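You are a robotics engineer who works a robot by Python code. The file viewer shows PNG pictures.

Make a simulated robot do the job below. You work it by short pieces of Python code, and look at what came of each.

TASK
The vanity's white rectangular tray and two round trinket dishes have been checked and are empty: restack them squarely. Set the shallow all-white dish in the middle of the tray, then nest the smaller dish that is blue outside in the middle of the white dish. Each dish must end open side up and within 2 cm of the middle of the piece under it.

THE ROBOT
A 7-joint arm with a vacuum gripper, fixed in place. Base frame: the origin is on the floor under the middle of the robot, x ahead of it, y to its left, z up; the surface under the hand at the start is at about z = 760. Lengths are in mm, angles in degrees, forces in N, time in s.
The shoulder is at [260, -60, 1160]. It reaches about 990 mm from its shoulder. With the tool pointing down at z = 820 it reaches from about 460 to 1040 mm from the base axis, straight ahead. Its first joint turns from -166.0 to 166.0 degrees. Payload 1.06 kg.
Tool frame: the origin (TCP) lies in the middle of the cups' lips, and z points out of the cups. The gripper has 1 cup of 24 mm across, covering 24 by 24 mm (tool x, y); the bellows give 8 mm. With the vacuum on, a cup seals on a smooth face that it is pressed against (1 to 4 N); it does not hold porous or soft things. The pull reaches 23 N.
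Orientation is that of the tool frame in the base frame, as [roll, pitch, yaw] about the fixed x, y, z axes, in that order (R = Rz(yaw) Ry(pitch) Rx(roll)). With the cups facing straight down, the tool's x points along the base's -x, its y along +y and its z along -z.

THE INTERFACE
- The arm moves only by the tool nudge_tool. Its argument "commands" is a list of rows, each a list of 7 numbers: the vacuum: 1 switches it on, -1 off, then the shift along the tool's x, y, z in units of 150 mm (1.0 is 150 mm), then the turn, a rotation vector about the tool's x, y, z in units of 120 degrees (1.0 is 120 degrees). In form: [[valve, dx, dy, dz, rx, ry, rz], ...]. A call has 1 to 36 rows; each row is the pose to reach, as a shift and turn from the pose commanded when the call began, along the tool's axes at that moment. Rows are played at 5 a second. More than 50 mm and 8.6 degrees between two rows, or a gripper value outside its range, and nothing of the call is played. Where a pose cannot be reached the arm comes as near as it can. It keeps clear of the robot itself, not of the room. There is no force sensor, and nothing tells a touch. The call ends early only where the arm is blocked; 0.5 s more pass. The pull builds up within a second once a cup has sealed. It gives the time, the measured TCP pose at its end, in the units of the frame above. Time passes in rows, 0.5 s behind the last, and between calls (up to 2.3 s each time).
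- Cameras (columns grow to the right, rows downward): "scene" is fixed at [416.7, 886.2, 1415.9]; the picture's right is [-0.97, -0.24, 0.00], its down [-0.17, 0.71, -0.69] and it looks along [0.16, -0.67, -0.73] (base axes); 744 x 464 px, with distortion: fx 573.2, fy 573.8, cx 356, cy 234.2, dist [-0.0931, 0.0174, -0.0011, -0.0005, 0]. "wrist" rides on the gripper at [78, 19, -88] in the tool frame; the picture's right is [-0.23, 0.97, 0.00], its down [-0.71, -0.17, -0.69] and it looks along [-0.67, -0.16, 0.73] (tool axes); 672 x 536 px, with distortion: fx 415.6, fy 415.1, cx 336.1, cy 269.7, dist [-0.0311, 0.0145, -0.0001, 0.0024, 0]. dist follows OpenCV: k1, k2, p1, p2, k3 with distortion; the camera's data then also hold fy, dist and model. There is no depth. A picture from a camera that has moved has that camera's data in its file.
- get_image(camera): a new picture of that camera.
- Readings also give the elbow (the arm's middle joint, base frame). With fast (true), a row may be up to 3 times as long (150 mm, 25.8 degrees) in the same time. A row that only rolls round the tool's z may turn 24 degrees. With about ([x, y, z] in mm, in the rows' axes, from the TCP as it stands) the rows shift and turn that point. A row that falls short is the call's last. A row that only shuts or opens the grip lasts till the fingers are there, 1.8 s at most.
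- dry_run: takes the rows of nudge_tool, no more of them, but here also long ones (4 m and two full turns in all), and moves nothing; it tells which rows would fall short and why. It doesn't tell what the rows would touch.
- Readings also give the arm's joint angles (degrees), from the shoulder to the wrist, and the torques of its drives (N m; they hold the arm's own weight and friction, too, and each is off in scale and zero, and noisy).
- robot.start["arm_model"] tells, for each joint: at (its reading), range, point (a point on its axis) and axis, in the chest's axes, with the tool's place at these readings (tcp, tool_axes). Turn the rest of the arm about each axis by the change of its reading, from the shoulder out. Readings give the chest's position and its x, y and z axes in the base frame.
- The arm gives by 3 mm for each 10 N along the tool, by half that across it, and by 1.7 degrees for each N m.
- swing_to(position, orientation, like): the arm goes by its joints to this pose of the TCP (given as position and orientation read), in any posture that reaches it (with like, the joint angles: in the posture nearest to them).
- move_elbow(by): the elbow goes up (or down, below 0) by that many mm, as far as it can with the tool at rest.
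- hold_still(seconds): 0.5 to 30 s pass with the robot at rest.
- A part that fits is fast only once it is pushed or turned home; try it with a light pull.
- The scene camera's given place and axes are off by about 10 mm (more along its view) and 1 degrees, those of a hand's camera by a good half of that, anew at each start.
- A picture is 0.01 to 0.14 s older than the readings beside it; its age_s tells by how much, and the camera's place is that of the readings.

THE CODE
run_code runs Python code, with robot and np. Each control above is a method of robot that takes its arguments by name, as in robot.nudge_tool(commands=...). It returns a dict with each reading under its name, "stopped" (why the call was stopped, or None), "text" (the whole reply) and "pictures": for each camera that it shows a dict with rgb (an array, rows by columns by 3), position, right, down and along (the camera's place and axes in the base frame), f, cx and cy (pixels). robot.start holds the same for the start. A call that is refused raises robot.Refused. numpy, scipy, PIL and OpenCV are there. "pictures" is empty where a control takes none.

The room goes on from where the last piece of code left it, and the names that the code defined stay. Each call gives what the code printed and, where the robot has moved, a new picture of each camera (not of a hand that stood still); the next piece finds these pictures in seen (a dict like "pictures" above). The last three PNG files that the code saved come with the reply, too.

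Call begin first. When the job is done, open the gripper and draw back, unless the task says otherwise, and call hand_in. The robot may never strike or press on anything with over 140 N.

Request:
begin()

```text
The code runs in /workdir/runs/start0.
clock: 0.0
position: [667.6, 238.2, 1005.7]
orientation: [180.0, -0.1, 180.0]
joint angles: [-45.2, 33.3, -1.5, 112.1, 1.5, 34.7, 42.6]
joint torques: [2.07, -28.12, -1.27, -2.89, -0.58, 0.44, 0.2]
elbow: [442.4, 122.5, 1481.4]
chest position: [260.6, 1.9, 1159.4]
chest axes: [[1.0, 0.0004, -0.0011], [-0.0004, 1.0, -0.0004], [0.0011, 0.0004, 1.0]]
at 0 s; pictures: scene, wrist
```

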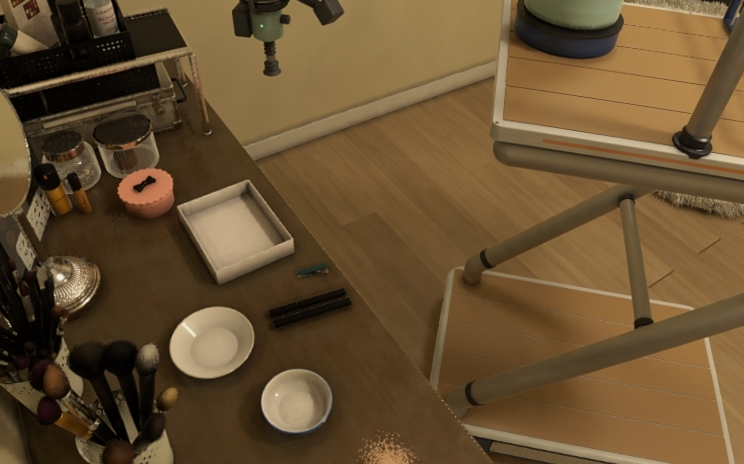

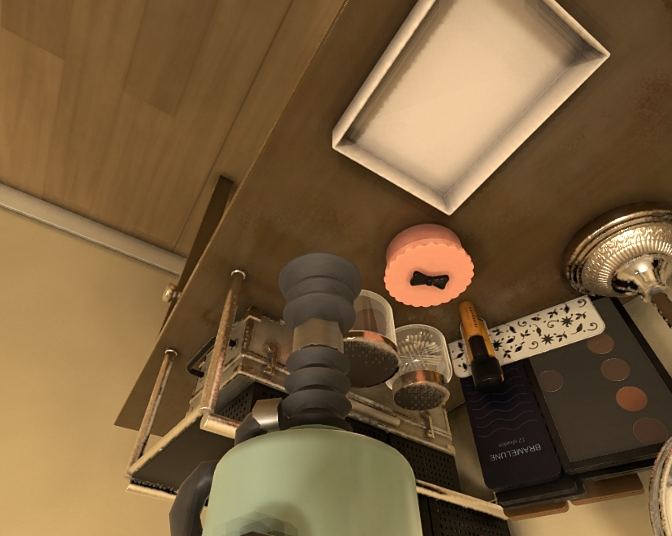

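```python
import cv2, json
from PIL import Image
s=robot.start
print({k:v for k,v in s.items() if k not in('pictures',)})
for n,p in s['pictures'].items():
    print(n,{k:v for k,v in p.items() if k!='rgb'})
im=s['pictures']['scene']['rgb']
Image.fromarray(im[150:464,130:430]).resize((1200,1256),Image.LANCZOS).save('a.png')
Image.fromarray(im).resize((1488,928),Image.LANCZOS).save('b.png')
```

```text
{'stopped': None, 'text': 'clock: 0.0\nposition: [667.6, 238.2, 1005.7]\norientation: [180.0, -0.1, 180.0]\njoint angles: [-45.2, 33.3, -1.5, 112.1, 1.5, 34.7, 42.6]\njoint torques: [2.07, -28.12, -1.27, -2.89, -0.58, 0.44, 0.2]\nelbow: [442.4, 122.5, 1481.4]\nchest position: [260.6, 1.9, 1159.4]\nchest axes: [[1.0, 0.0004, -0.0011], [-0.0004, 1.0, -0.0004], [0.0011, 0.0004, 1.0]]', 'clock': 0.0, 'position': [667.6, 238.2, 1005.7], 'orientation': [180.0, -0.1, 180.0], 'joint angles': [-45.2, 33.3, -1.5, 112.1, 1.5, 34.7, 42.6], 'joint torques': [2.07, -28.12, -1.27, -2.89, -0.58, 0.44, 0.2], 'elbow': [442.4, 122.5, 1481.4], 'chest position': [260.6, 1.9, 1159.4], 'chest axes': [[1.0, 0.0004, -0.0011], [-0.0004, 1.0, -0.0004], [0.0011, 0.0004, 1.0]], 'arm_model': {'at': [-45.17, 33.27, -1.54, 112.07, 1.49, 34.68, 42.63], 'range': [[-164.0, 164.0], [-84.0, 118.0], [-147.0, 147.0], [2.0, 147.0], [-164.0, 164.0], [-115.0, 115.0], [-172.0, 172.0]], 'point': [[-1.1, -60.4, -149.4], [-1.2, -60.5, 0.6], [46.6, -12.3, 104.3], [182.4, 122.9, 324.8], [254.7, 190.9, 250.9], [405.4, 237.0, 46.1], [405.5, 237.1, -23.9]], 'axis': [[0.0011, 0.0004, -1.0], [-0.7092, 0.7051, -0.0005], [0.3859, 0.3887, 0.8367], [-0.693, 0.7208, -0.0152], [0.4194, 0.3859, -0.8217], [-0.6776, 0.7355, -0.0004], [0.0011, 0.0004, -1.0]], 'slides': [False, False, False, False, False, False, False], 'tcp': [405.6,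 237.1, -151.9], 'tool_axes': [[-1.0, -0.0004, -0.0011], [-0.0004, 1.0, 0.0004], [0.0011, 0.0004, -1.0]]}}
scene {'position': array([ 416.7,  886.2, 1415.9]), 'right': array([-0.9718, -0.2359,  0.    ]), 'down': array([-0.1718,  0.7076, -0.6855]), 'along': array([ 0.1617, -0.6661, -0.7281]), 'f': 573.2, 'cx': 356.0, 'cy': 234.2, 'fy': 573.8, 'dist': array([-0.0931,  0.0174, -0.0011, -0.0005,  0.    ]), 'model': 'radial', 'age_s': 0.091}
wrist {'position': array([ 589. ,  256.8, 1093.7]), 'right': array([ 2.348e-01,  9.720e-01, -6.000e-04]), 'down': array([ 0.7078, -0.1706,  0.6855]), 'along': array([ 0.6663, -0.1614, -0.7281]), 'f': 415.6, 'cx': 336.1, 'cy': 269.7, 'fy': 415.1, 'dist': array([-0.0311,  0.0145, -0.0001,  0.0024,  0.    ]), 'model': 'radial', 'age_s': 0.094}
at 0 s; pictures: a.png, b.png
```

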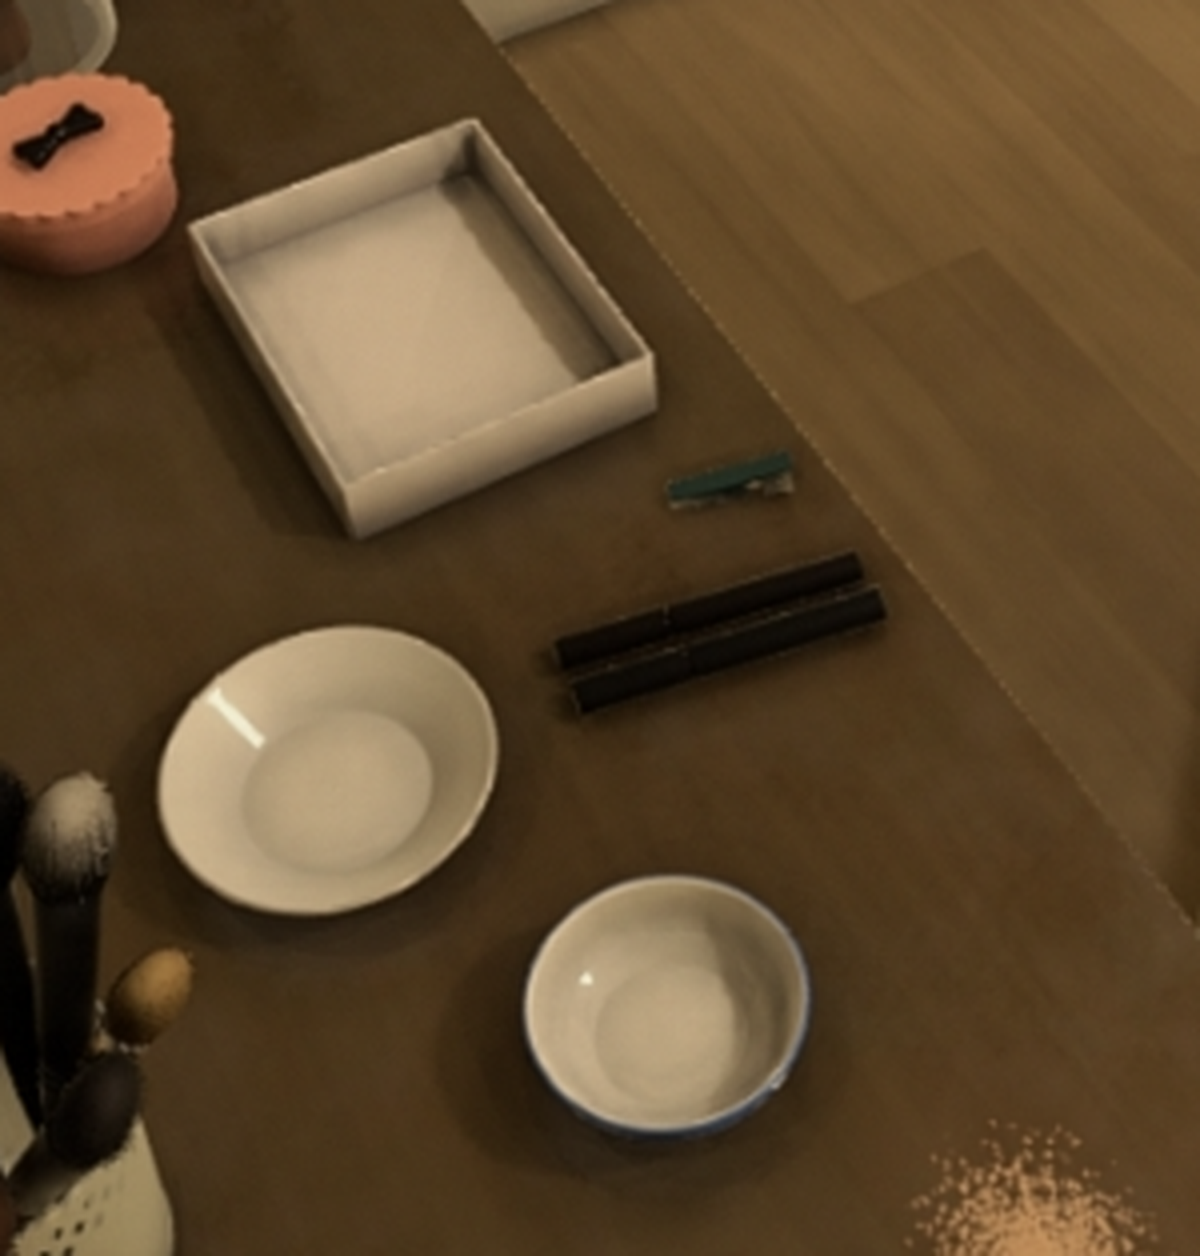

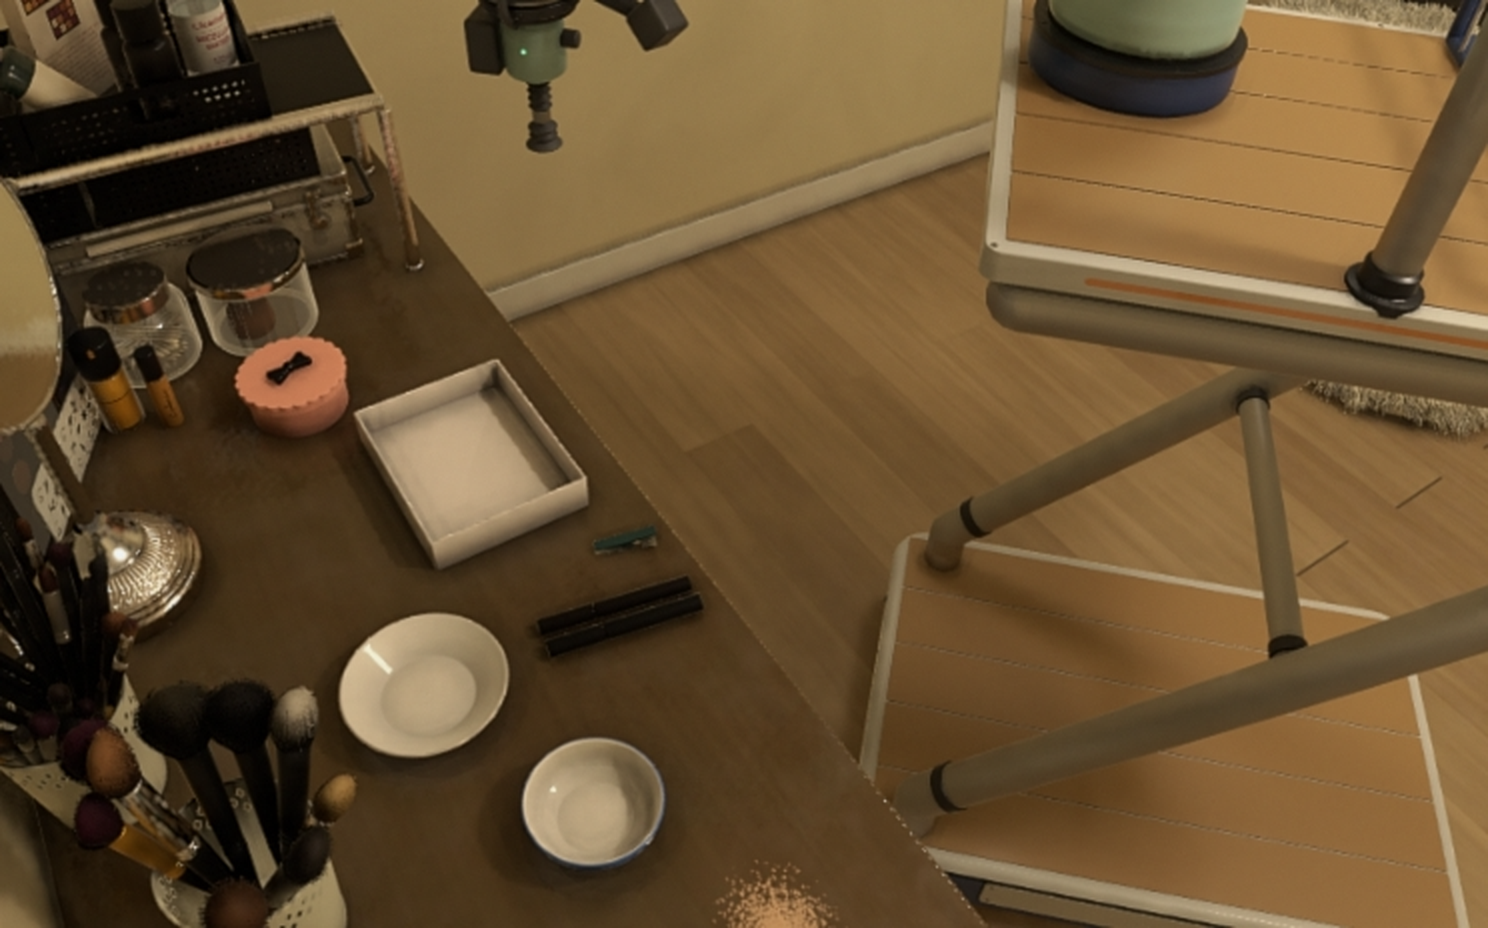

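```python
from scipy.spatial.transform import Rotation as Rot
def Kd(p):
    return np.array([[p['f'],0,p['cx']],[0,p.get('fy',p['f']),p['cy']],[0,0,1.]]),np.array(p['dist'],float)
def Rc(p): return np.stack([p['right'],p['down'],p['along']],1).astype(float)
def ray(p,uv):
    K,d=Kd(p)
    n=cv2.undistortPointsIter(np.array(uv,float).reshape(-1,1,2),K,d,None,None,(3,50,1e-9)).reshape(-1,2)
    v=np.c_[n,np.ones(len(n))]@Rc(p).T
    return v/np.linalg.norm(v,axis=1)[:,None]
def onz(p,uv,z):
    v=ray(p,uv); o=np.array(p['position'],float)
    return o+v*((z-o[2])/v[:,2])[:,None]
def proj(p,X):
    K,d=Kd(p)
    Xc=(np.array(X,float).reshape(-1,3)-p['position'])@Rc(p)
    return cv2.projectPoints(Xc,np.zeros(3),np.zeros(3),K,d)[0].reshape(-1,2)
def tri(ps,uvs):
    A=np.zeros((3,3));b=np.zeros(3)
    for p,uv in zip(ps,uvs):
        v=ray(p,uv)[0];M=np.eye(3)-np.outer(v,v);A+=M;b+=M@p['position']
    X=np.linalg.solve(A,b)
    return X,[np.round(proj(p,X)[0]-uv,1) for p,uv in zip(ps,uvs)]
S0=s['pictures']['scene'];W0=s['pictures']['wrist']
cs=np.array([[190,228],[475,119],[655,354],[346,485]])/4+[130,150]
print(onz(S0,cs,790))
print(onz(W0,[[332,146],[451,214],[609,54]],790))
for a,b in [(cs[1],[332,146]),(cs[0],[451,214]),(cs[3],[609,54])]:
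    print(tri([S0,W0],[a,b]))
print('white',onz(S0,[[212,342]],780),'blue',onz(S0,[[297,401]],795))
print('tcp in scene',proj(S0,s['position']), 'in wrist',proj(W0,s['position']))
print(onz(S0,[[130+358/4,150+538/4],[130+657/4,150+408/4]],760))
```

```text
[[844.37793649 322.97522178 790.        ]
 [757.14444725 235.44557547 790.        ]
 [643.79765085 344.04795582 790.        ]
 [731.31125307 430.66427198 790.        ]]
[[736.28996675 217.65343971 790.        ]
 [824.49926212 305.08146287 790.        ]
 [714.47013743 416.42744466 790.        ]]
(array([758.79930144, 214.62405258, 766.27085081]), [array([5.3, 2.5]), array([ 3.1, 11.5])])
(array([849.90138449, 308.60426091, 769.07728942]), [array([3.7, 2.7]), array([0.7, 7.5])])
(array([727.80299531, 424.5156603 , 778.94647   ]), [array([5.3, 2.2]), array([ 0.9, 12.1])])
white [[694.93264797 536.43408596 780.        ]] blue [[558.47092764 596.32294876 795.        ]]
tcp in scene [[288.87717854  71.36937245]] in wrist [[337.59243867 264.42538236]]
[[732.18327382 431.12596437 760.        ]
 [645.28084417 344.71457052 760.        ]]
at 0 s; pictures: none, as the robot has not moved
```

```python
def Rof(o): return Rot.from_euler('xyz',o,degrees=True)
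cmdP=np.array(s['position'],float); cmdR=Rof([180,0,180])
last=s
VAC=-1
views=[]
def Rdown(yaw): return Rof([180,0,180+yaw])
def rows_to(P,R=None,step=35.,astep=7.,vac=None):
    R=cmdR if R is None else R
    v=VAC if vac is None else vac
    d=cmdR.inv().apply(np.array(P,float)-cmdP); rv=(cmdR.inv()*R).as_rotvec(degrees=True)
    n=int(max(1,np.ceil(np.linalg.norm(d)/step),np.ceil(np.linalg.norm(rv)/astep)))
    return [[v,*(d*k/n/150),*(rv*k/n/120)] for k in range(1,n+1)]
def go(P,R=None,step=35.,astep=7.,vac=None,quiet=False):
    global cmdP,cmdR,last,VAC
    R=cmdR if R is None else R
    rows=rows_to(P,R,step,astep,vac)
    assert len(rows)<=36
    r=robot.nudge_tool(commands=[[float(x) for x in w] for w in rows])
    if vac is not None: VAC=vac
    last=r; cmdP=np.array(P,float); cmdR=R
    if not quiet: print('cmd',np.round(cmdP,1),'got',r['position'],r['orientation'],'stop',r['stopped'],'tq',r['joint torques'])
    if r['stopped']: print(r['text']); raise RuntimeError('stopped')
    return r
def snap(name=None):
    r=robot.get_image(camera='wrist'); w=r['pictures']['wrist']
    r2=robot.get_image(camera='scene'); sc=r2['pictures']['scene']
    v=dict(w=w,s=sc,P=np.array(r.get('position',last['position'])),o=r.get('orientation',last['orientation']))
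    views.append(v)
    if name: Image.fromarray(w['rgb']).save(name)
    return v
views.append(dict(w=W0,s=S0,P=np.array(s['position']),o=s['orientation']))
print(robot.dry_run(commands=[[float(x) for x in w] for w in rows_to([600,330,1005])])['text'])
r=go([600,330,1005]); print(r['text'], r['pictures'].keys())
robot.hold_still(seconds=0.5)
v=snap('a.png')
r=go([560,480,1005]); robot.hold_still(seconds=0.5)
v=snap()
```

```text
every row is in reach
cmd [ 600.  330. 1005.] got [599.2, 330.6, 1006.3] [-179.9, -0.1, -179.9] stop None tq [2.11, -29.1, -1.22, -3.34, -0.62, 0.45, 0.18]
clock: 1.9
position: [599.2, 330.6, 1006.3]
orientation: [-179.9, -0.1, -179.9]
joint angles: [-57.8, 34.4, -1.5, 109.6, 1.5, 36.1, 55.2]
joint torques: [2.11, -29.1, -1.22, -3.34, -0.62, 0.45, 0.18]
elbow: [402.4, 163.0, 1481.5]
joints allow a turn about the tool's z of: [160.0, -280.0]
chest position: [260.5, 2.0, 1159.4]
chest axes: [[1.0, 0.0001, -0.001], [-0.0001, 1.0, -0.0006], [0.001, 0.0006, 1.0]] dict_keys([])
cmd [ 560.  480. 1005.] got [559.0, 480.2, 1005.5] [-179.9, -0.1, -180.0] stop None tq [2.81, -34.96, -0.64, -4.46, -0.63, 0.47, 0.13]
at 4 s; pictures: scene, wrist, a.png
```

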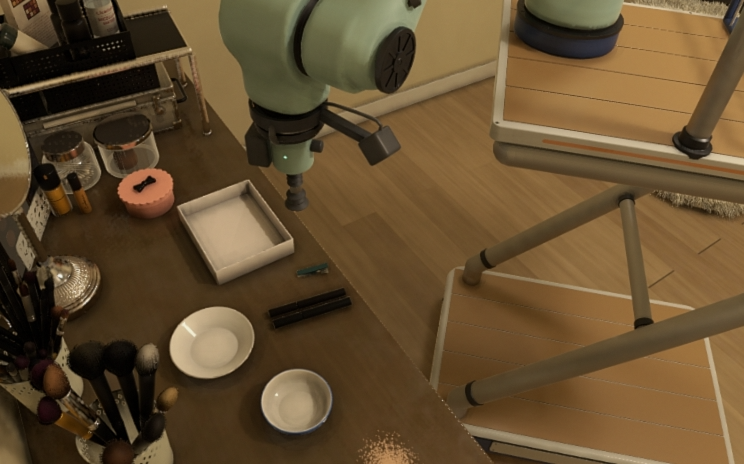

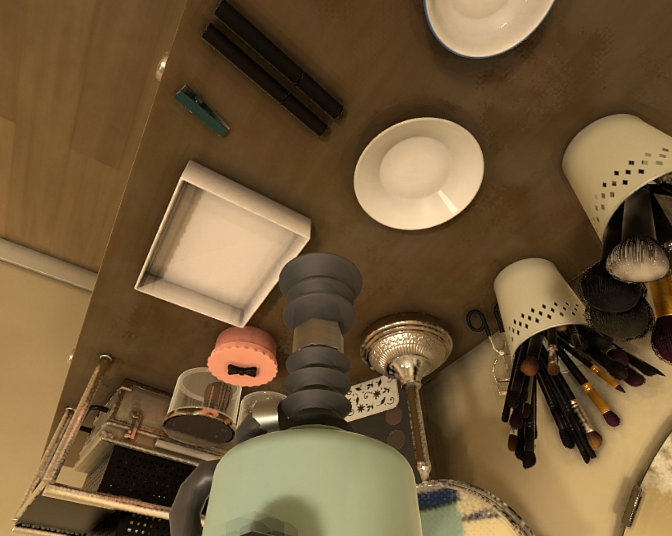

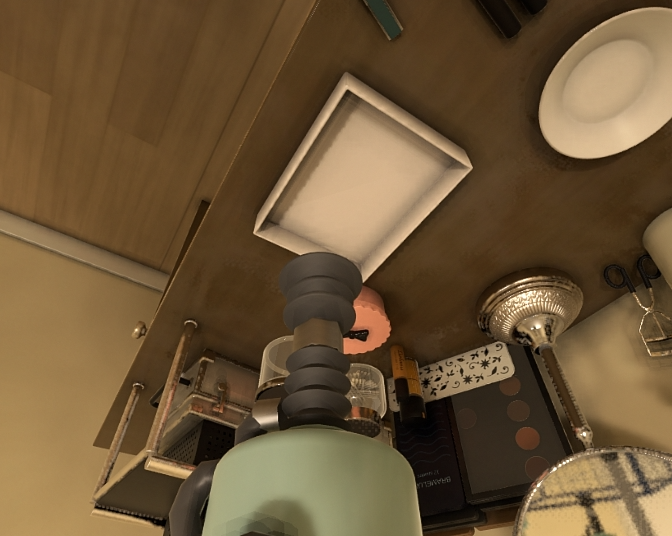

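```python
def sheet(vs,name,key='w',cols=3):
    ims=[v[key]['rgb'] for v in vs]
    while len(ims)%cols: ims.append(np.zeros_like(ims[0]))
    Image.fromarray(np.vstack([np.hstack(ims[i:i+cols]) for i in range(0,len(ims),cols)])).save(name)
n0=len(views)
for P,yw in [([470,560,1005],0),([490,560,920],0),([560,470,920],45),([640,400,950],85),([630,330,920],10),([600,520,950],-50)]:
    rows=[[float(x) for x in w] for w in rows_to(P,Rdown(yw))]
    t=robot.dry_run(commands=rows)['text']
    if 'every row' not in t: print(P,yw,t); continue
    go(P,Rdown(yw)); robot.hold_still(seconds=0.6); snap()
sheet(views[n0:],'a.png'); sheet(views[n0:],'b.png','s')
```

```text
cmd [ 470.  560. 1005.] got [469.3, 561.6, 1007.2] [-180.0, -0.1, -180.0] stop None tq [2.31, -36.65, -0.35, -4.88, -0.69, 0.37, 0.09]
cmd [490. 560. 920.] got [490.0, 560.0, 920.0] [-180.0, -0.1, -179.9] stop None tq [1.81, -39.68, -1.22, -4.42, -0.6, 0.45, 0.13]
cmd [560. 470. 920.] got [557.4, 469.8, 920.6] [-179.7, 0.0, -135.0] stop None tq [2.99, -35.98, -0.8, -3.55, -0.71, 0.37, 0.14]
cmd [640. 400. 950.] got [638.7, 399.2, 951.4] [180.0, -0.1, -94.9] stop None tq [1.98, -33.22, 0.89, -3.44, -0.68, 0.49, 0.21]
cmd [630. 330. 920.] got [629.8, 330.1, 919.6] [-180.0, -0.1, -170.2] stop None tq [2.55, -31.97, -0.82, -2.38, -0.62, 0.52, 0.11]
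cmd [600. 520. 950.] got [599.4, 521.7, 950.9] [-179.6, 0.0, 129.9] stop None tq [1.67, -39.29, -1.75, -3.98, -0.72, 0.38, 0.14]
at 19 s; pictures: scene, wrist
```

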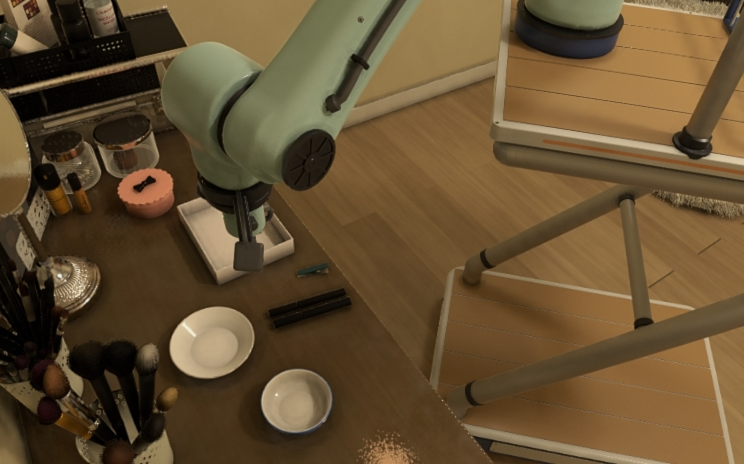

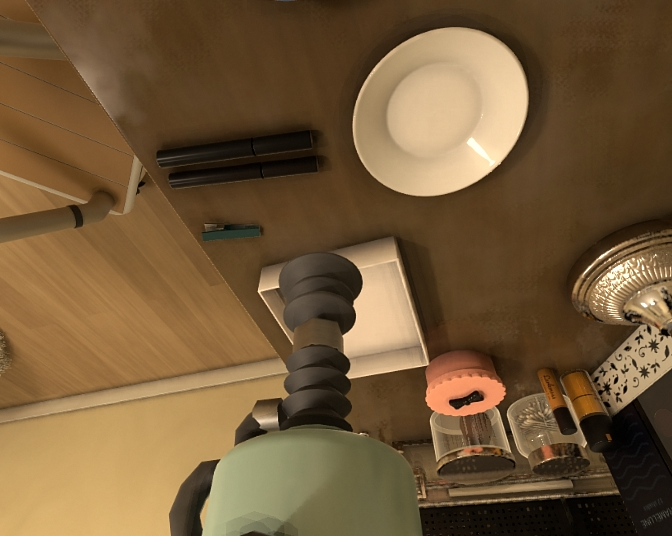

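View /workdir/runs/start0/a.png

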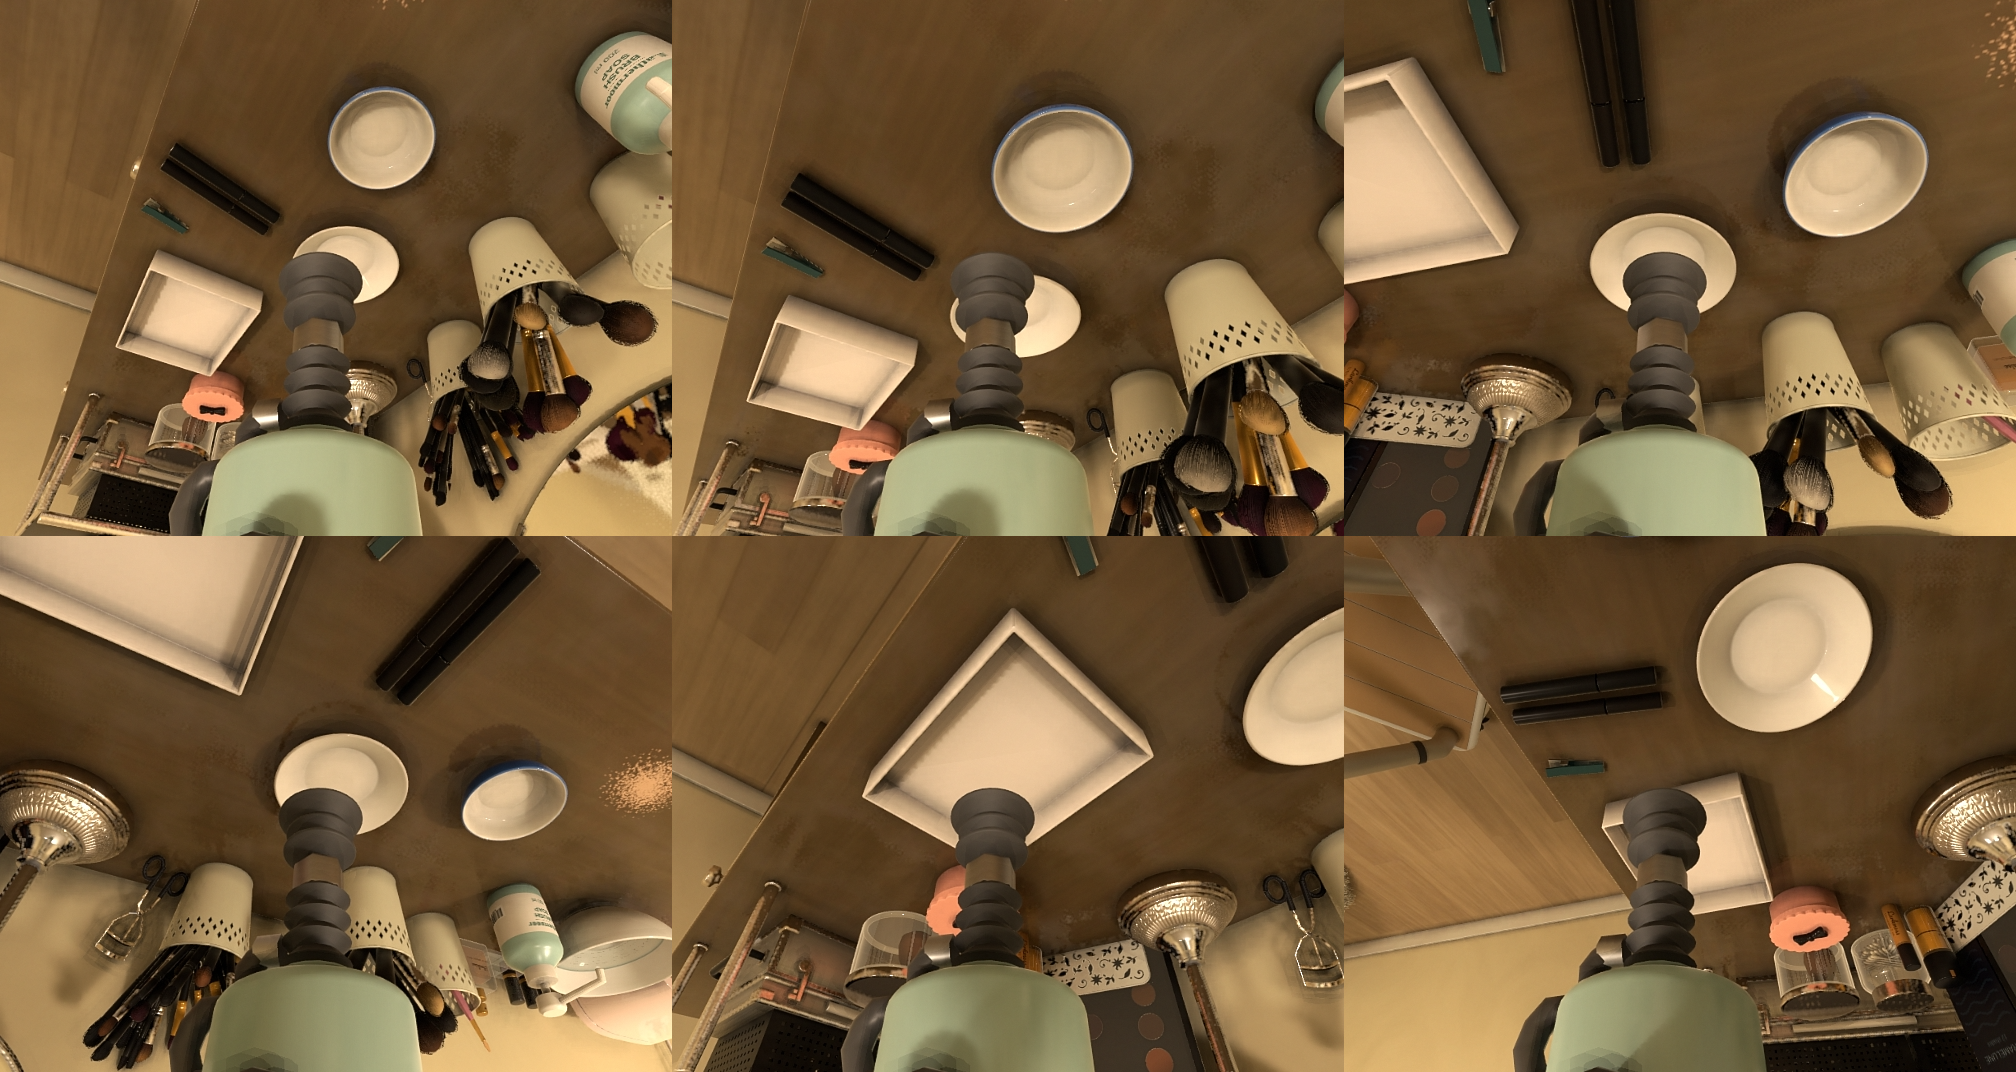

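View /workdir/runs/start0/b.png

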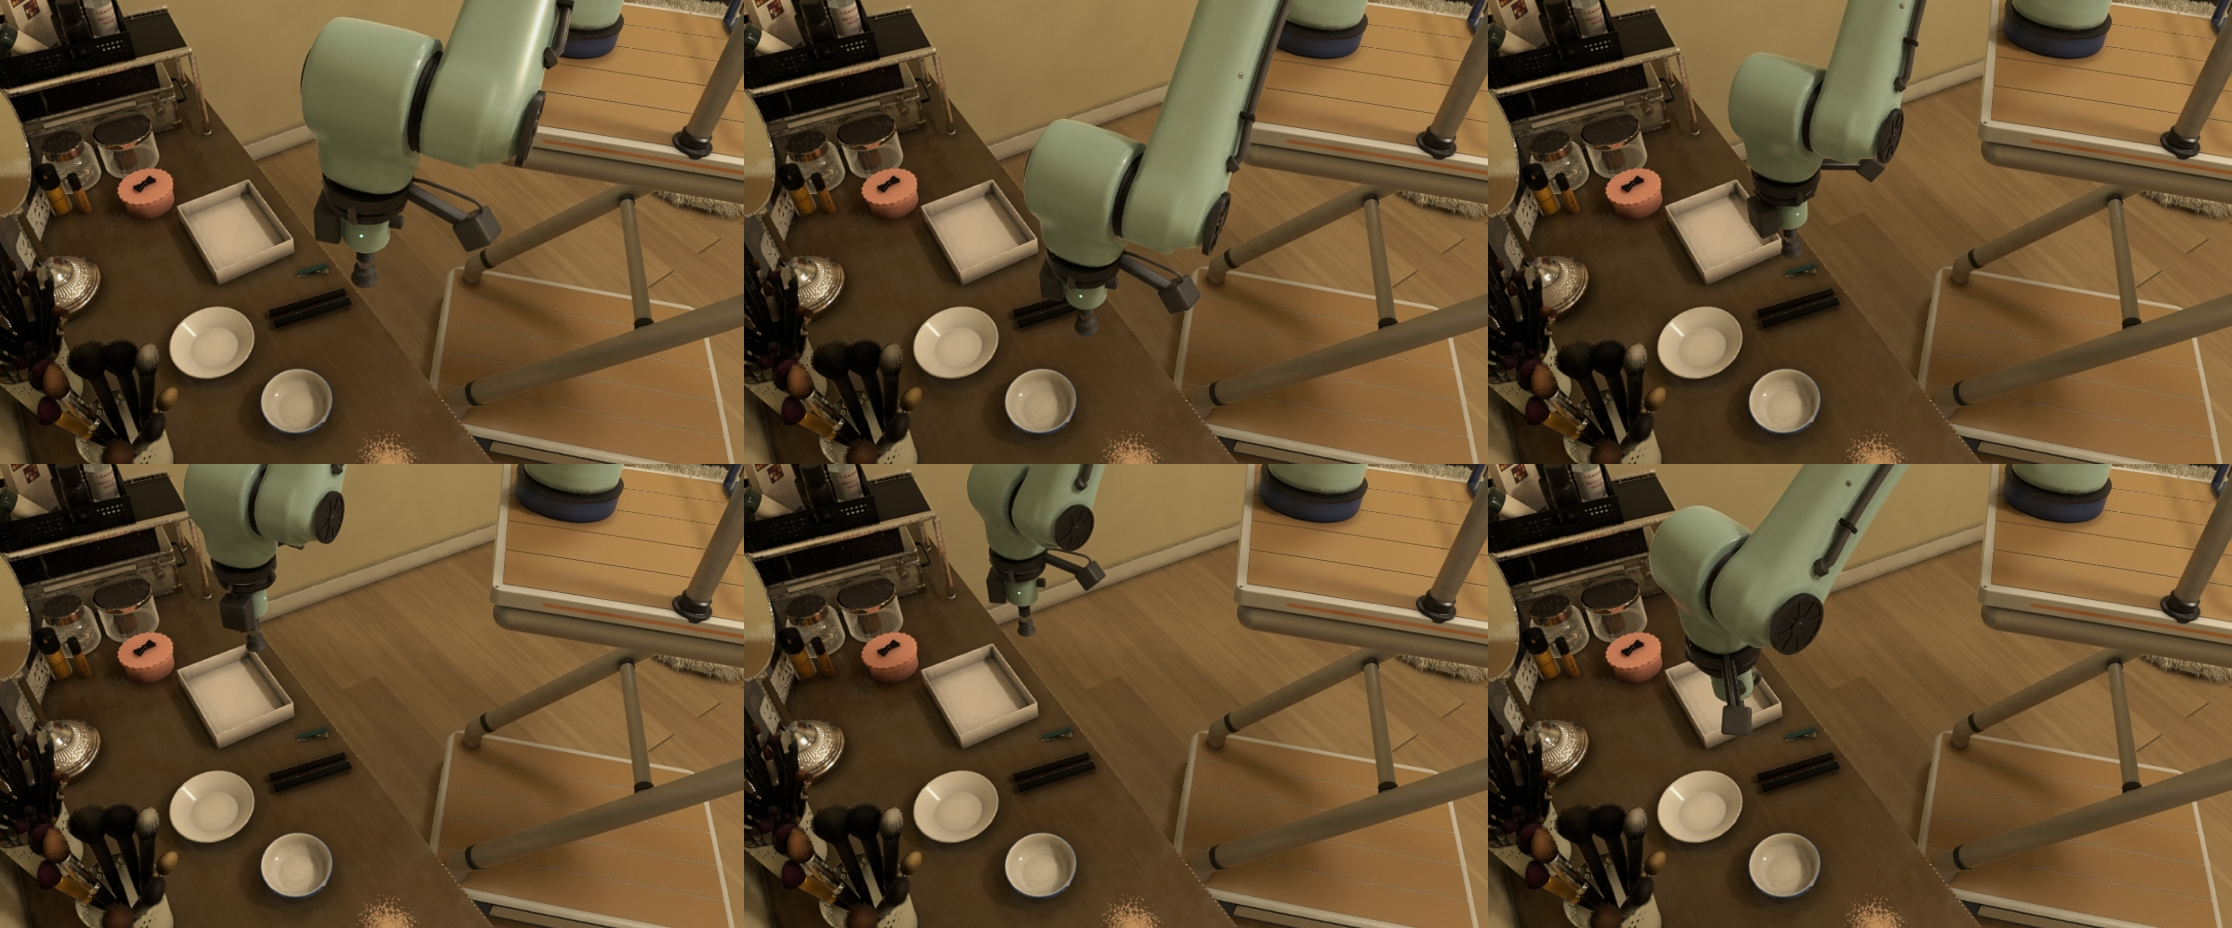

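```python
from scipy.optimize import least_squares
from scipy.sparse import lil_matrix
sift=cv2.SIFT_create(nfeatures=4000,contrastThreshold=0.015)
mask=np.full((536,672),255,np.uint8)
cv2.fillPoly(mask,[np.array([[272,248],[368,248],[368,420],[425,450],[430,536],[160,536],[165,480],[235,400],[272,390]])],0)
def feats(v):
    g=cv2.cvtColor(v['w']['rgb'],cv2.COLOR_RGB2GRAY)
    g2=cv2.resize(g,None,fx=2,fy=2,interpolation=cv2.INTER_CUBIC)
    k,d=sift.detectAndCompute(g2,cv2.resize(mask,None,fx=2,fy=2,interpolation=cv2.INTER_NEAREST))
    d=np.sqrt(d/d.sum(1,keepdims=True))
    return (np.array([x.pt for x in k])-0.25+0.5)/2-0.5,d.astype(np.float32)
F=[feats(v) for v in views]
bf=cv2.BFMatcher()
M=[]
for i in range(len(views)):
  for j in range(i+1,len(views)):
    ms=bf.knnMatch(F[i][1],F[j][1],k=2)
    ms=[a for a,b in ms if a.distance<0.75*b.distance]
    c=0
    for m in ms:
        a,b=F[i][0][m.queryIdx],F[j][0][m.trainIdx]
        X,e=tri([views[i]['w'],views[j]['w']],[a,b])
        if np.abs(e).max()<10 and 740<X[2]<1000 and 300<X[0]<1200:
            M.append((i,j,a,b));c+=1
    if c: print(i,j,len(ms),c,end=' | ')
print(len(M))
for v in views: print(v['P'],v['o'],v['w']['position'])
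```

```text
0 1 290 255 | 0 2 83 51 | 0 3 32 8 | 0 4 18 7 | 0 5 77 52 | 0 6 99 71 | 0 7 176 128 | 0 8 115 95 | 1 2 125 100 | 1 3 41 20 | 1 4 21 7 | 1 5 134 110 | 1 6 75 57 | 1 7 247 200 | 1 8 117 102 | 2 3 199 138 | 2 4 101 56 | 2 5 98 48 | 2 6 46 22 | 2 7 96 83 | 2 8 90 60 | 3 4 131 104 | 3 5 39 14 | 3 6 34 9 | 3 7 48 31 | 3 8 58 40 | 4 5 69 45 | 4 6 47 18 | 4 7 52 21 | 4 8 37 15 | 5 6 97 66 | 5 7 139 116 | 5 8 145 118 | 6 7 71 59 | 6 8 40 23 | 7 8 111 96 | 2445
[ 667.6  238.2 1005.7] [180.0, -0.1, 180.0] [ 589.   256.8 1093.7]
[ 599.2  330.6 1006.3] [-179.9, -0.1, -179.9] [ 521.6  348.4 1095.1]
[ 559.   480.2 1005.5] [-179.9, -0.1, -180.0] [ 480.4  497.7 1094.4]
[ 469.3  561.6 1007.2] [-180.0, -0.1, -180.0] [ 390.2  580.7 1094.4]
[490. 560. 920.] [-180.0, -0.1, -179.9] [ 412.4  579.  1010. ]
[557.4 469.8 920.6] [-179.7, 0.0, -135.0] [ 490.3  427.5 1009. ]
[638.7 399.2 951.4] [180.0, -0.1, -94.9] [ 613.7  323.5 1038.4]
[629.8 330.1 919.6] [-180.0, -0.1, -170.2] [ 549.8  334.5 1008.1]
[599.4 521.7 950.9] [-179.6, 0.0, 129.9] [ 563.5  593.1 1038.7]
at 19 s; pictures: none, as the robot has not moved
```

```python
def adj(p,he,dv=np.zeros(6)):
    R=Rc(p); q=dict(p)
    U,_,Vt=np.linalg.svd(R); R=U@Vt
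    R2=Rot.from_rotvec(dv[3:],degrees=True).as_matrix()@R@Rot.from_rotvec(he[3:],degrees=True).as_matrix()
    q['position']=np.array(p['position'])+R@he[:3]+dv[:3]
    q['right'],q['down'],q['along']=R2.T
    return q
def nrm(p,uv):
    K,d=Kd(p); n=cv2.undistortPointsIter(np.array(uv,float).reshape(-1,1,2),K,d,None,None,(3,50,1e-9)).reshape(-1,2)
    return np.c_[n,np.ones(len(n))]
I=np.array([m[0] for m in M]);J=np.array([m[1] for m in M])
NA=nrm(W0,[m[2] for m in M]);NB=nrm(W0,[m[3] for m in M])
NV=9
def epi(x):
    cams=[adj(views[k]['w'],x[:6],x[6+6*k:12+6*k]) for k in range(NV)]
    Rs=np.array([Rc(c) for c in cams]);Ts=np.array([c['position'] for c in cams])
    a=np.einsum('nij,nj->ni',Rs[I],NA);b=np.einsum('nij,nj->ni',Rs[J],NB);t=Ts[J]-Ts[I]
    e=np.einsum('ni,ni->n',a,np.cross(t,b))
    ga=np.einsum('nji,nj->ni',Rs[I],np.cross(t,b))[:,:2]; gb=np.einsum('nji,nj->ni',Rs[J],np.cross(a,t))[:,:2]
    return 415*e/np.sqrt((ga**2).sum(1)+(gb**2).sum(1))
def res(x,w):
    return np.r_[epi(x)*w/0.6, x[:3]/5,x[3:6]/0.7,(x[6:].reshape(-1,6)/[.7,.7,.7,.1,.1,.1]).ravel()]
x=np.zeros(6+6*NV); w=np.ones(len(M))
for sc in [4,2,1,0.7,0.5,0.5]:
    e=epi(x); w=1/np.sqrt(1+(e/sc)**2)
    sol=least_squares(res,x,args=(w,)); x=sol.x
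    print(np.round(x[:6],2),np.median(np.abs(epi(x))))
print(np.round(x[6:].reshape(-1,6),2))
print('sd',np.sqrt(np.diag(np.linalg.inv(sol.jac.T@sol.jac)))[:6])
HE=x[:6].copy()
cams=[adj(views[k]['w'],x[:6],x[6+6*k:12+6*k]) for k in range(NV)]
# cup lip overlay
th=np.linspace(0,2*np.pi,60)
def circ(c,r): return np.c_[c[0]+r*np.cos(th),c[1]+r*np.sin(th),np.full_like(th,c[2])]
def overlay(p,curves,box,z,name=None,cols=[(0,255,0),(255,0,0),(0,255,255),(255,255,0),(255,0,255)]):
    x0,y0,x1,y1=box
    im=cv2.resize(p['rgb'][y0:y1,x0:x1],None,fx=z,fy=z,interpolation=cv2.INTER_CUBIC)
    for k,c in enumerate(curves):
        for u in (proj(p,c)-[x0,y0]+0.5)*z-0.5:
            if np.abs(u).max()<1e4: cv2.circle(im,tuple(int(round(t)) for t in u),1,cols[k%len(cols)],-1)
    if name: Image.fromarray(im).save(name)
    return im
c=adj(views[4]['w'],HE)
overlay(c,[circ(views[4]['P'],12)],(250,220,400,370),6,'a.png')
print(np.mean([proj(adj(v['w'],HE),v['P']) for v in views],0))
```

```text
[ 2.17 -1.52 -0.18  0.38  0.68  0.25] 0.5304513918327844
[ 2.83 -3.24 -2.37  0.1   0.9   0.05] 0.4254774322707157
[ 3.28 -4.46 -3.76 -0.1   0.79 -0.14] 0.37037823415144144
[ 3.73 -5.22 -4.61 -0.22  0.68 -0.26] 0.3360842467529122
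[ 4.03 -5.62 -5.07 -0.27  0.62 -0.33] 0.32507374393943783
[ 4.23 -5.78 -5.27 -0.3   0.6  -0.37] 0.3164593226381142
[[ 0.26 -0.23  0.18  0.07  0.05 -0.09]
 [-0.07  0.31 -0.17  0.02  0.    0.03]
 [ 0.36  0.23 -0.27  0.08  0.03  0.  ]
 [ 0.48 -0.19  0.27  0.03 -0.04  0.03]
 [-0.13  0.   -0.38  0.02  0.06  0.08]
 [-0.06  0.09 -0.1  -0.11 -0.06 -0.02]
 [-0.14 -0.33  0.42  0.09 -0.01  0.09]
 [-0.28 -0.08  0.36 -0.07 -0.01 -0.13]
 [-0.42  0.2  -0.31 -0.06 -0.02  0.01]]
sd [0.59925604 3.45159735 3.67794237 0.07712241 0.10426416 0.10484185]
[[320.2033363  280.16226482]]
at 19 s; pictures: a.png
```

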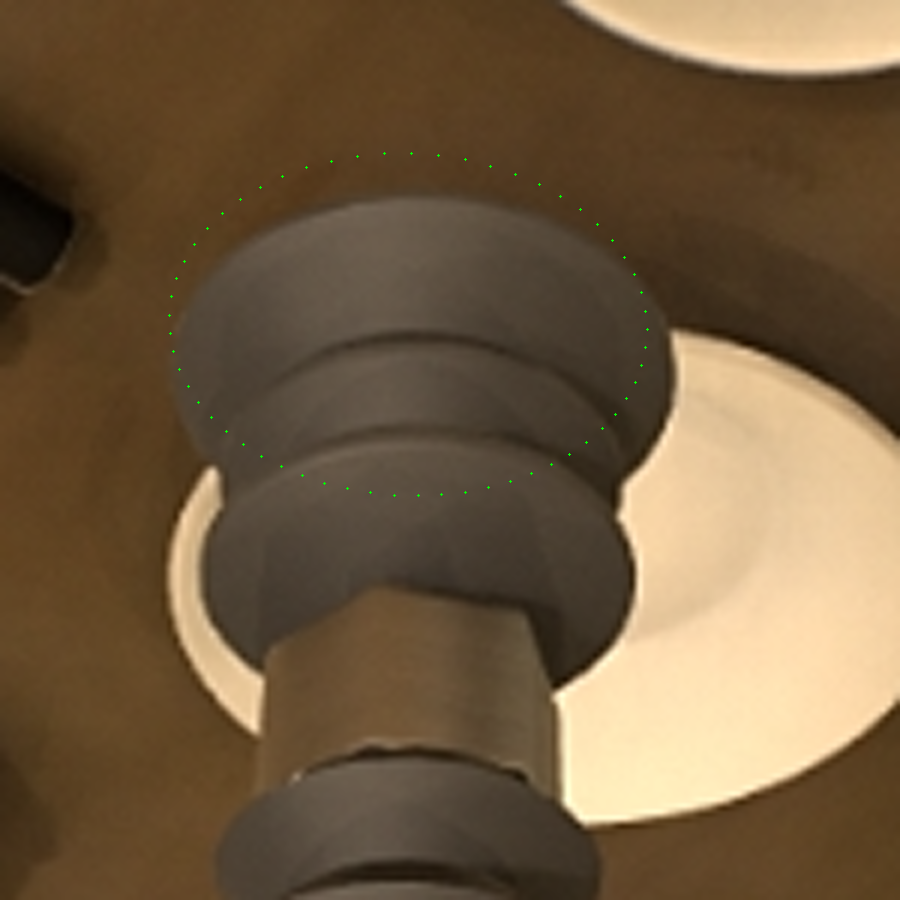

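```python
from scipy.ndimage import map_coordinates, gaussian_filter
camT=np.mean([Rof(v['o']).inv().apply(v['w']['position']-v['P']) for v in views],0)
RT=Rot.from_matrix([Rof(v['o']).as_matrix().T@Rc(v['w']) for v in views]).mean().as_matrix()
print(camT,RT)
WT=dict(W0);WT['position']=camT;WT['right'],WT['down'],WT['along']=RT.T
# lip edge from the view with a bright dish behind the cup
def edge_along(img,uv,n,half=5,sign=0,sig=0.7):
    g=gaussian_filter(img.astype(float),sig); t=np.arange(-half,half+.01,0.1); out=[];st=[]
    for u,d in zip(uv,n):
        pr=map_coordinates(g,[u[1]+t*d[1],u[0]+t*d[0]],order=3,prefilter=False,mode='nearest'); gr=np.gradient(pr)*10
        gr=np.abs(gr) if sign==0 else gr*sign
        k=np.argmax(gr); out.append(u+t[k]*d); st.append(gr[k])
    return np.array(out),np.array(st)
a=np.radians(np.linspace(-200,20,30)); ell=np.c_[320.5+42*np.cos(a),281+29*np.sin(a)]; nn=np.c_[np.cos(a)/42,np.sin(a)/29]; nn/=np.linalg.norm(nn,axis=1)[:,None]
lip=[]
for k in (5,6,7):
    e,st=edge_along(views[k]['w']['rgb'][...,0],ell,nn,4,1); lip+=list(e[st>25])
lip=np.array(lip); print(len(lip))
def lipres(he):
    X=onz(adj(WT,he),lip,0.0); return np.hypot(X[:,0],X[:,1])-12
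def res2(x,w): return np.r_[res(x,w),lipres(x[:6])/0.4]
for sc in [.5,.5,.5]:
    e=epi(x); w=1/np.sqrt(1+(e/sc)**2)
    sol=least_squares(res2,x,args=(w,)); x=sol.x
    print(np.round(x[:6],2),np.median(np.abs(epi(x))),lipres(x[:6]).std(),lipres(x[:6]).mean())
HE=x[:6].copy()
cams=[adj(views[k]['w'],x[:6],x[6+6*k:12+6*k]) for k in range(NV)]
print(np.round(x[6:].reshape(-1,6),2))
print('cam in tool',adj(WT,HE)['position'])
# corners: crops
pts={0:dict(A=(332,146),B=(451,214),C=(609,54)),1:dict(A=(253,232),C=(472,167),D=(346,72)),2:dict(A=(135,289),B=(243,328),C=(311,238),D=(182,178)),
3:dict(A=(116,345),B=(214,374),C=(262,310),D=(148,269)),4:dict(A=(75,400),B=(193,430),C=(243,367),D=(105,320)),5:dict(C=(165,253),D=(40,66)),6:dict(C=(241,158)),7:dict(A=(191,260),C=(481,218),D=(341,72)),8:dict(B=(429,365),D=(258,290),C=(400,258))}
for n in 'ABCD':
    ks=[k for k in pts if n in pts[k]]
    print(n,ks,tri([cams[k] for k in ks],[pts[k][n] for k in ks]))
```

```text
[ 78.1464001   18.11936067 -88.21352634] [[-2.35095559e-01 -7.08278426e-01 -6.65636349e-01]
 [ 9.71972214e-01 -1.71100559e-01 -1.61228449e-01]
 [ 3.03880770e-04 -6.84884129e-01  7.28651932e-01]]
84
[ 3.98 -6.27 -1.33 -0.25  0.64 -0.44] 0.3207349074034802 0.08445037776259387 0.07910577256348846
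[ 3.97 -6.24 -1.21 -0.23  0.65 -0.46] 0.32266740933204563 0.0793612595154701 0.07300091328581199
[ 3.96 -6.23 -1.17 -0.23  0.65 -0.46] 0.32206428531867176 0.07765843147292927 0.07092815325769034
[[ 0.19  0.35  0.09  0.1   0.06 -0.01]
 [ 0.    0.77 -0.3   0.03  0.01  0.07]
 [ 0.16  0.41 -0.47  0.08  0.02  0.  ]
 [ 0.62 -0.4   0.22  0.03 -0.04  0.01]
 [-0.19 -0.07 -0.22 -0.01  0.05  0.06]
 [-0.22 -0.65 -0.02 -0.13 -0.06 -0.06]
 [-0.09 -1.44  0.42  0.06 -0.01 -0.  ]
 [-0.56  0.3   0.47 -0.04 -0.02 -0.11]
 [ 0.1   0.72 -0.19 -0.04 -0.03  0.07]]
cam in tool [ 82.4114545   23.22420545 -84.79646746]
A [0, 1, 2, 3, 4, 7] (array([734.85258486, 226.34104209, 786.18918317]), [array([0.5, 0.7]), array([0.3, 0.6]), array([-0.1, -1.4]), array([-0.2,  0.9]), array([-0. , -0.3]), array([-0.5, -0.6])])
B [0, 2, 3, 4, 8] (array([822.46415804, 316.10031344, 786.5288976 ]), [array([1.3, 0.5]), array([ 1.5, -0.8]), array([-1.9,  1.6]), array([-3.1, -0.4]), array([ 2.2, -2.4])])
C [0, 1, 2, 3, 4, 5, 6, 7, 8] (array([710.29900547, 426.10768807, 786.65980114]), [array([1.2, 0.7]), array([0.8, 0.2]), array([-0.4, -0.6]), array([-1.3,  0.3]), array([-0.5, -2.2]), array([-0.5, -0. ]), array([-2. ,  1.3]), array([0.8, 1.9]), array([-0.9, -1.4])])
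D [1, 2, 3, 4, 5, 7, 8] (array([618.69217054, 339.69301654, 789.98578108]), [array([1. , 8.2]), array([-2.2, -4.5]), array([-0.6, -2.6]), array([-3.5, -1.5]), array([5.2, 5. ]), array([ 3. , 11.9]), array([-4.5, -0.7])])
at 19 s; pictures: none, as the robot has not moved
```

```python
def inimg(u,p,usemask=True):
    h,w=p['rgb'].shape[:2]
    ok=(u[:,0]>8)&(u[:,0]<w-8)&(u[:,1]>8)&(u[:,1]<h-8)
    if usemask and w==672:
        ok&=mask[np.clip(u[:,1].astype(int),0,535),np.clip(u[:,0].astype(int),0,671)]>0
    return ok
def fit_circle(cs,c0,r0,halves=(8,4,2,2),far=-0.5,fixr=None,ch=0,minst=12):
    q=np.r_[c0,r0].astype(float); t=np.linspace(0,2*np.pi,72,endpoint=False)
    for half in halves:
        obs=[]
        for p in cs:
            N=np.c_[np.cos(t),np.sin(t),0*t]; X=q[:3]+q[3]*N; u=proj(p,X); n=proj(p,X+N)-u
            tg=proj(p,X+np.c_[-N[:,1],N[:,0],0*t])-u; n2=np.c_[tg[:,1],-tg[:,0]]; n2*=np.sign((n2*n).sum(1))[:,None]; n2/=np.linalg.norm(n2,axis=1)[:,None]
            v=X-p['position']; sl=(v[:,:2]*N[:,:2]).sum(1)/np.abs(v[:,2])
            ok=inimg(u,p)&(sl>far)
            if ok.sum()<3: continue
            e,st=edge_along(p['rgb'][...,ch],u[ok],n2[ok],half,-1); obs.append((p,e[st>minst]))
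        def f(q):
            o=[]
            for p,e in obs:
                if len(e): X=onz(p,e,q[2]); o.append(np.hypot(*(X[:,:2]-q[:2]).T)-q[3])
            if fixr: o.append([(q[3]-fixr)*50])
            return np.concatenate(o)
        so=least_squares(f,q,loss='soft_l1',f_scale=0.4); q=so.x
    print('circle',np.round(q,1),'n',len(so.fun),'med',np.round(np.median(np.abs(so.fun)),2))
    return q
print(tri([cams[2],cams[8]],[(419,173),(441,111)]),tri([cams[3],cams[4],cams[5],cams[6]],[(382,139),(390,171),(512,178),(515,268)]))
Wd=fit_circle(cams,[682,530,778],53,far=-0.6)
Bd=fit_circle(cams,[548,598,790],40,far=-0.1)
def crop_at(p,c,half=110,z=3,curves=()):
    u=proj(p,c)[0]; h,w=p['rgb'].shape[:2]
    x0=int(np.clip(u[0]-half,0,w-2*half));y0=int(np.clip(u[1]-half,0,h-2*half))
    return overlay(p,curves,(x0,y0,x0+2*half,y0+2*half),z)
Image.fromarray(np.vstack([np.hstack([crop_at(cams[k],Wd[:3],curves=[circ(Wd,Wd[3])]) for k in (2,8,6)]),np.hstack([crop_at(cams[k],Bd[:3],curves=[circ(Bd,Bd[3])]) for k in (4,5,6)])])).save('a.png')
```

```text
(array([675.20835496, 532.84844576, 768.63787031]), [array([ 0. , -0.1]), array([0.1, 0.1])]) (array([539.43263885, 587.38202339, 784.70547069]), [array([-0.5, -0.5]), array([ 0.1, -0.4]), array([-0.4,  0.5]), array([-0.2,  0.5])])
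circle [672.4 529.9 782.1  54.2] n 345 med 0.23
circle [541.7 586.3 788.   41.1] n 208 med 0.18
at 19 s; pictures: a.png
```

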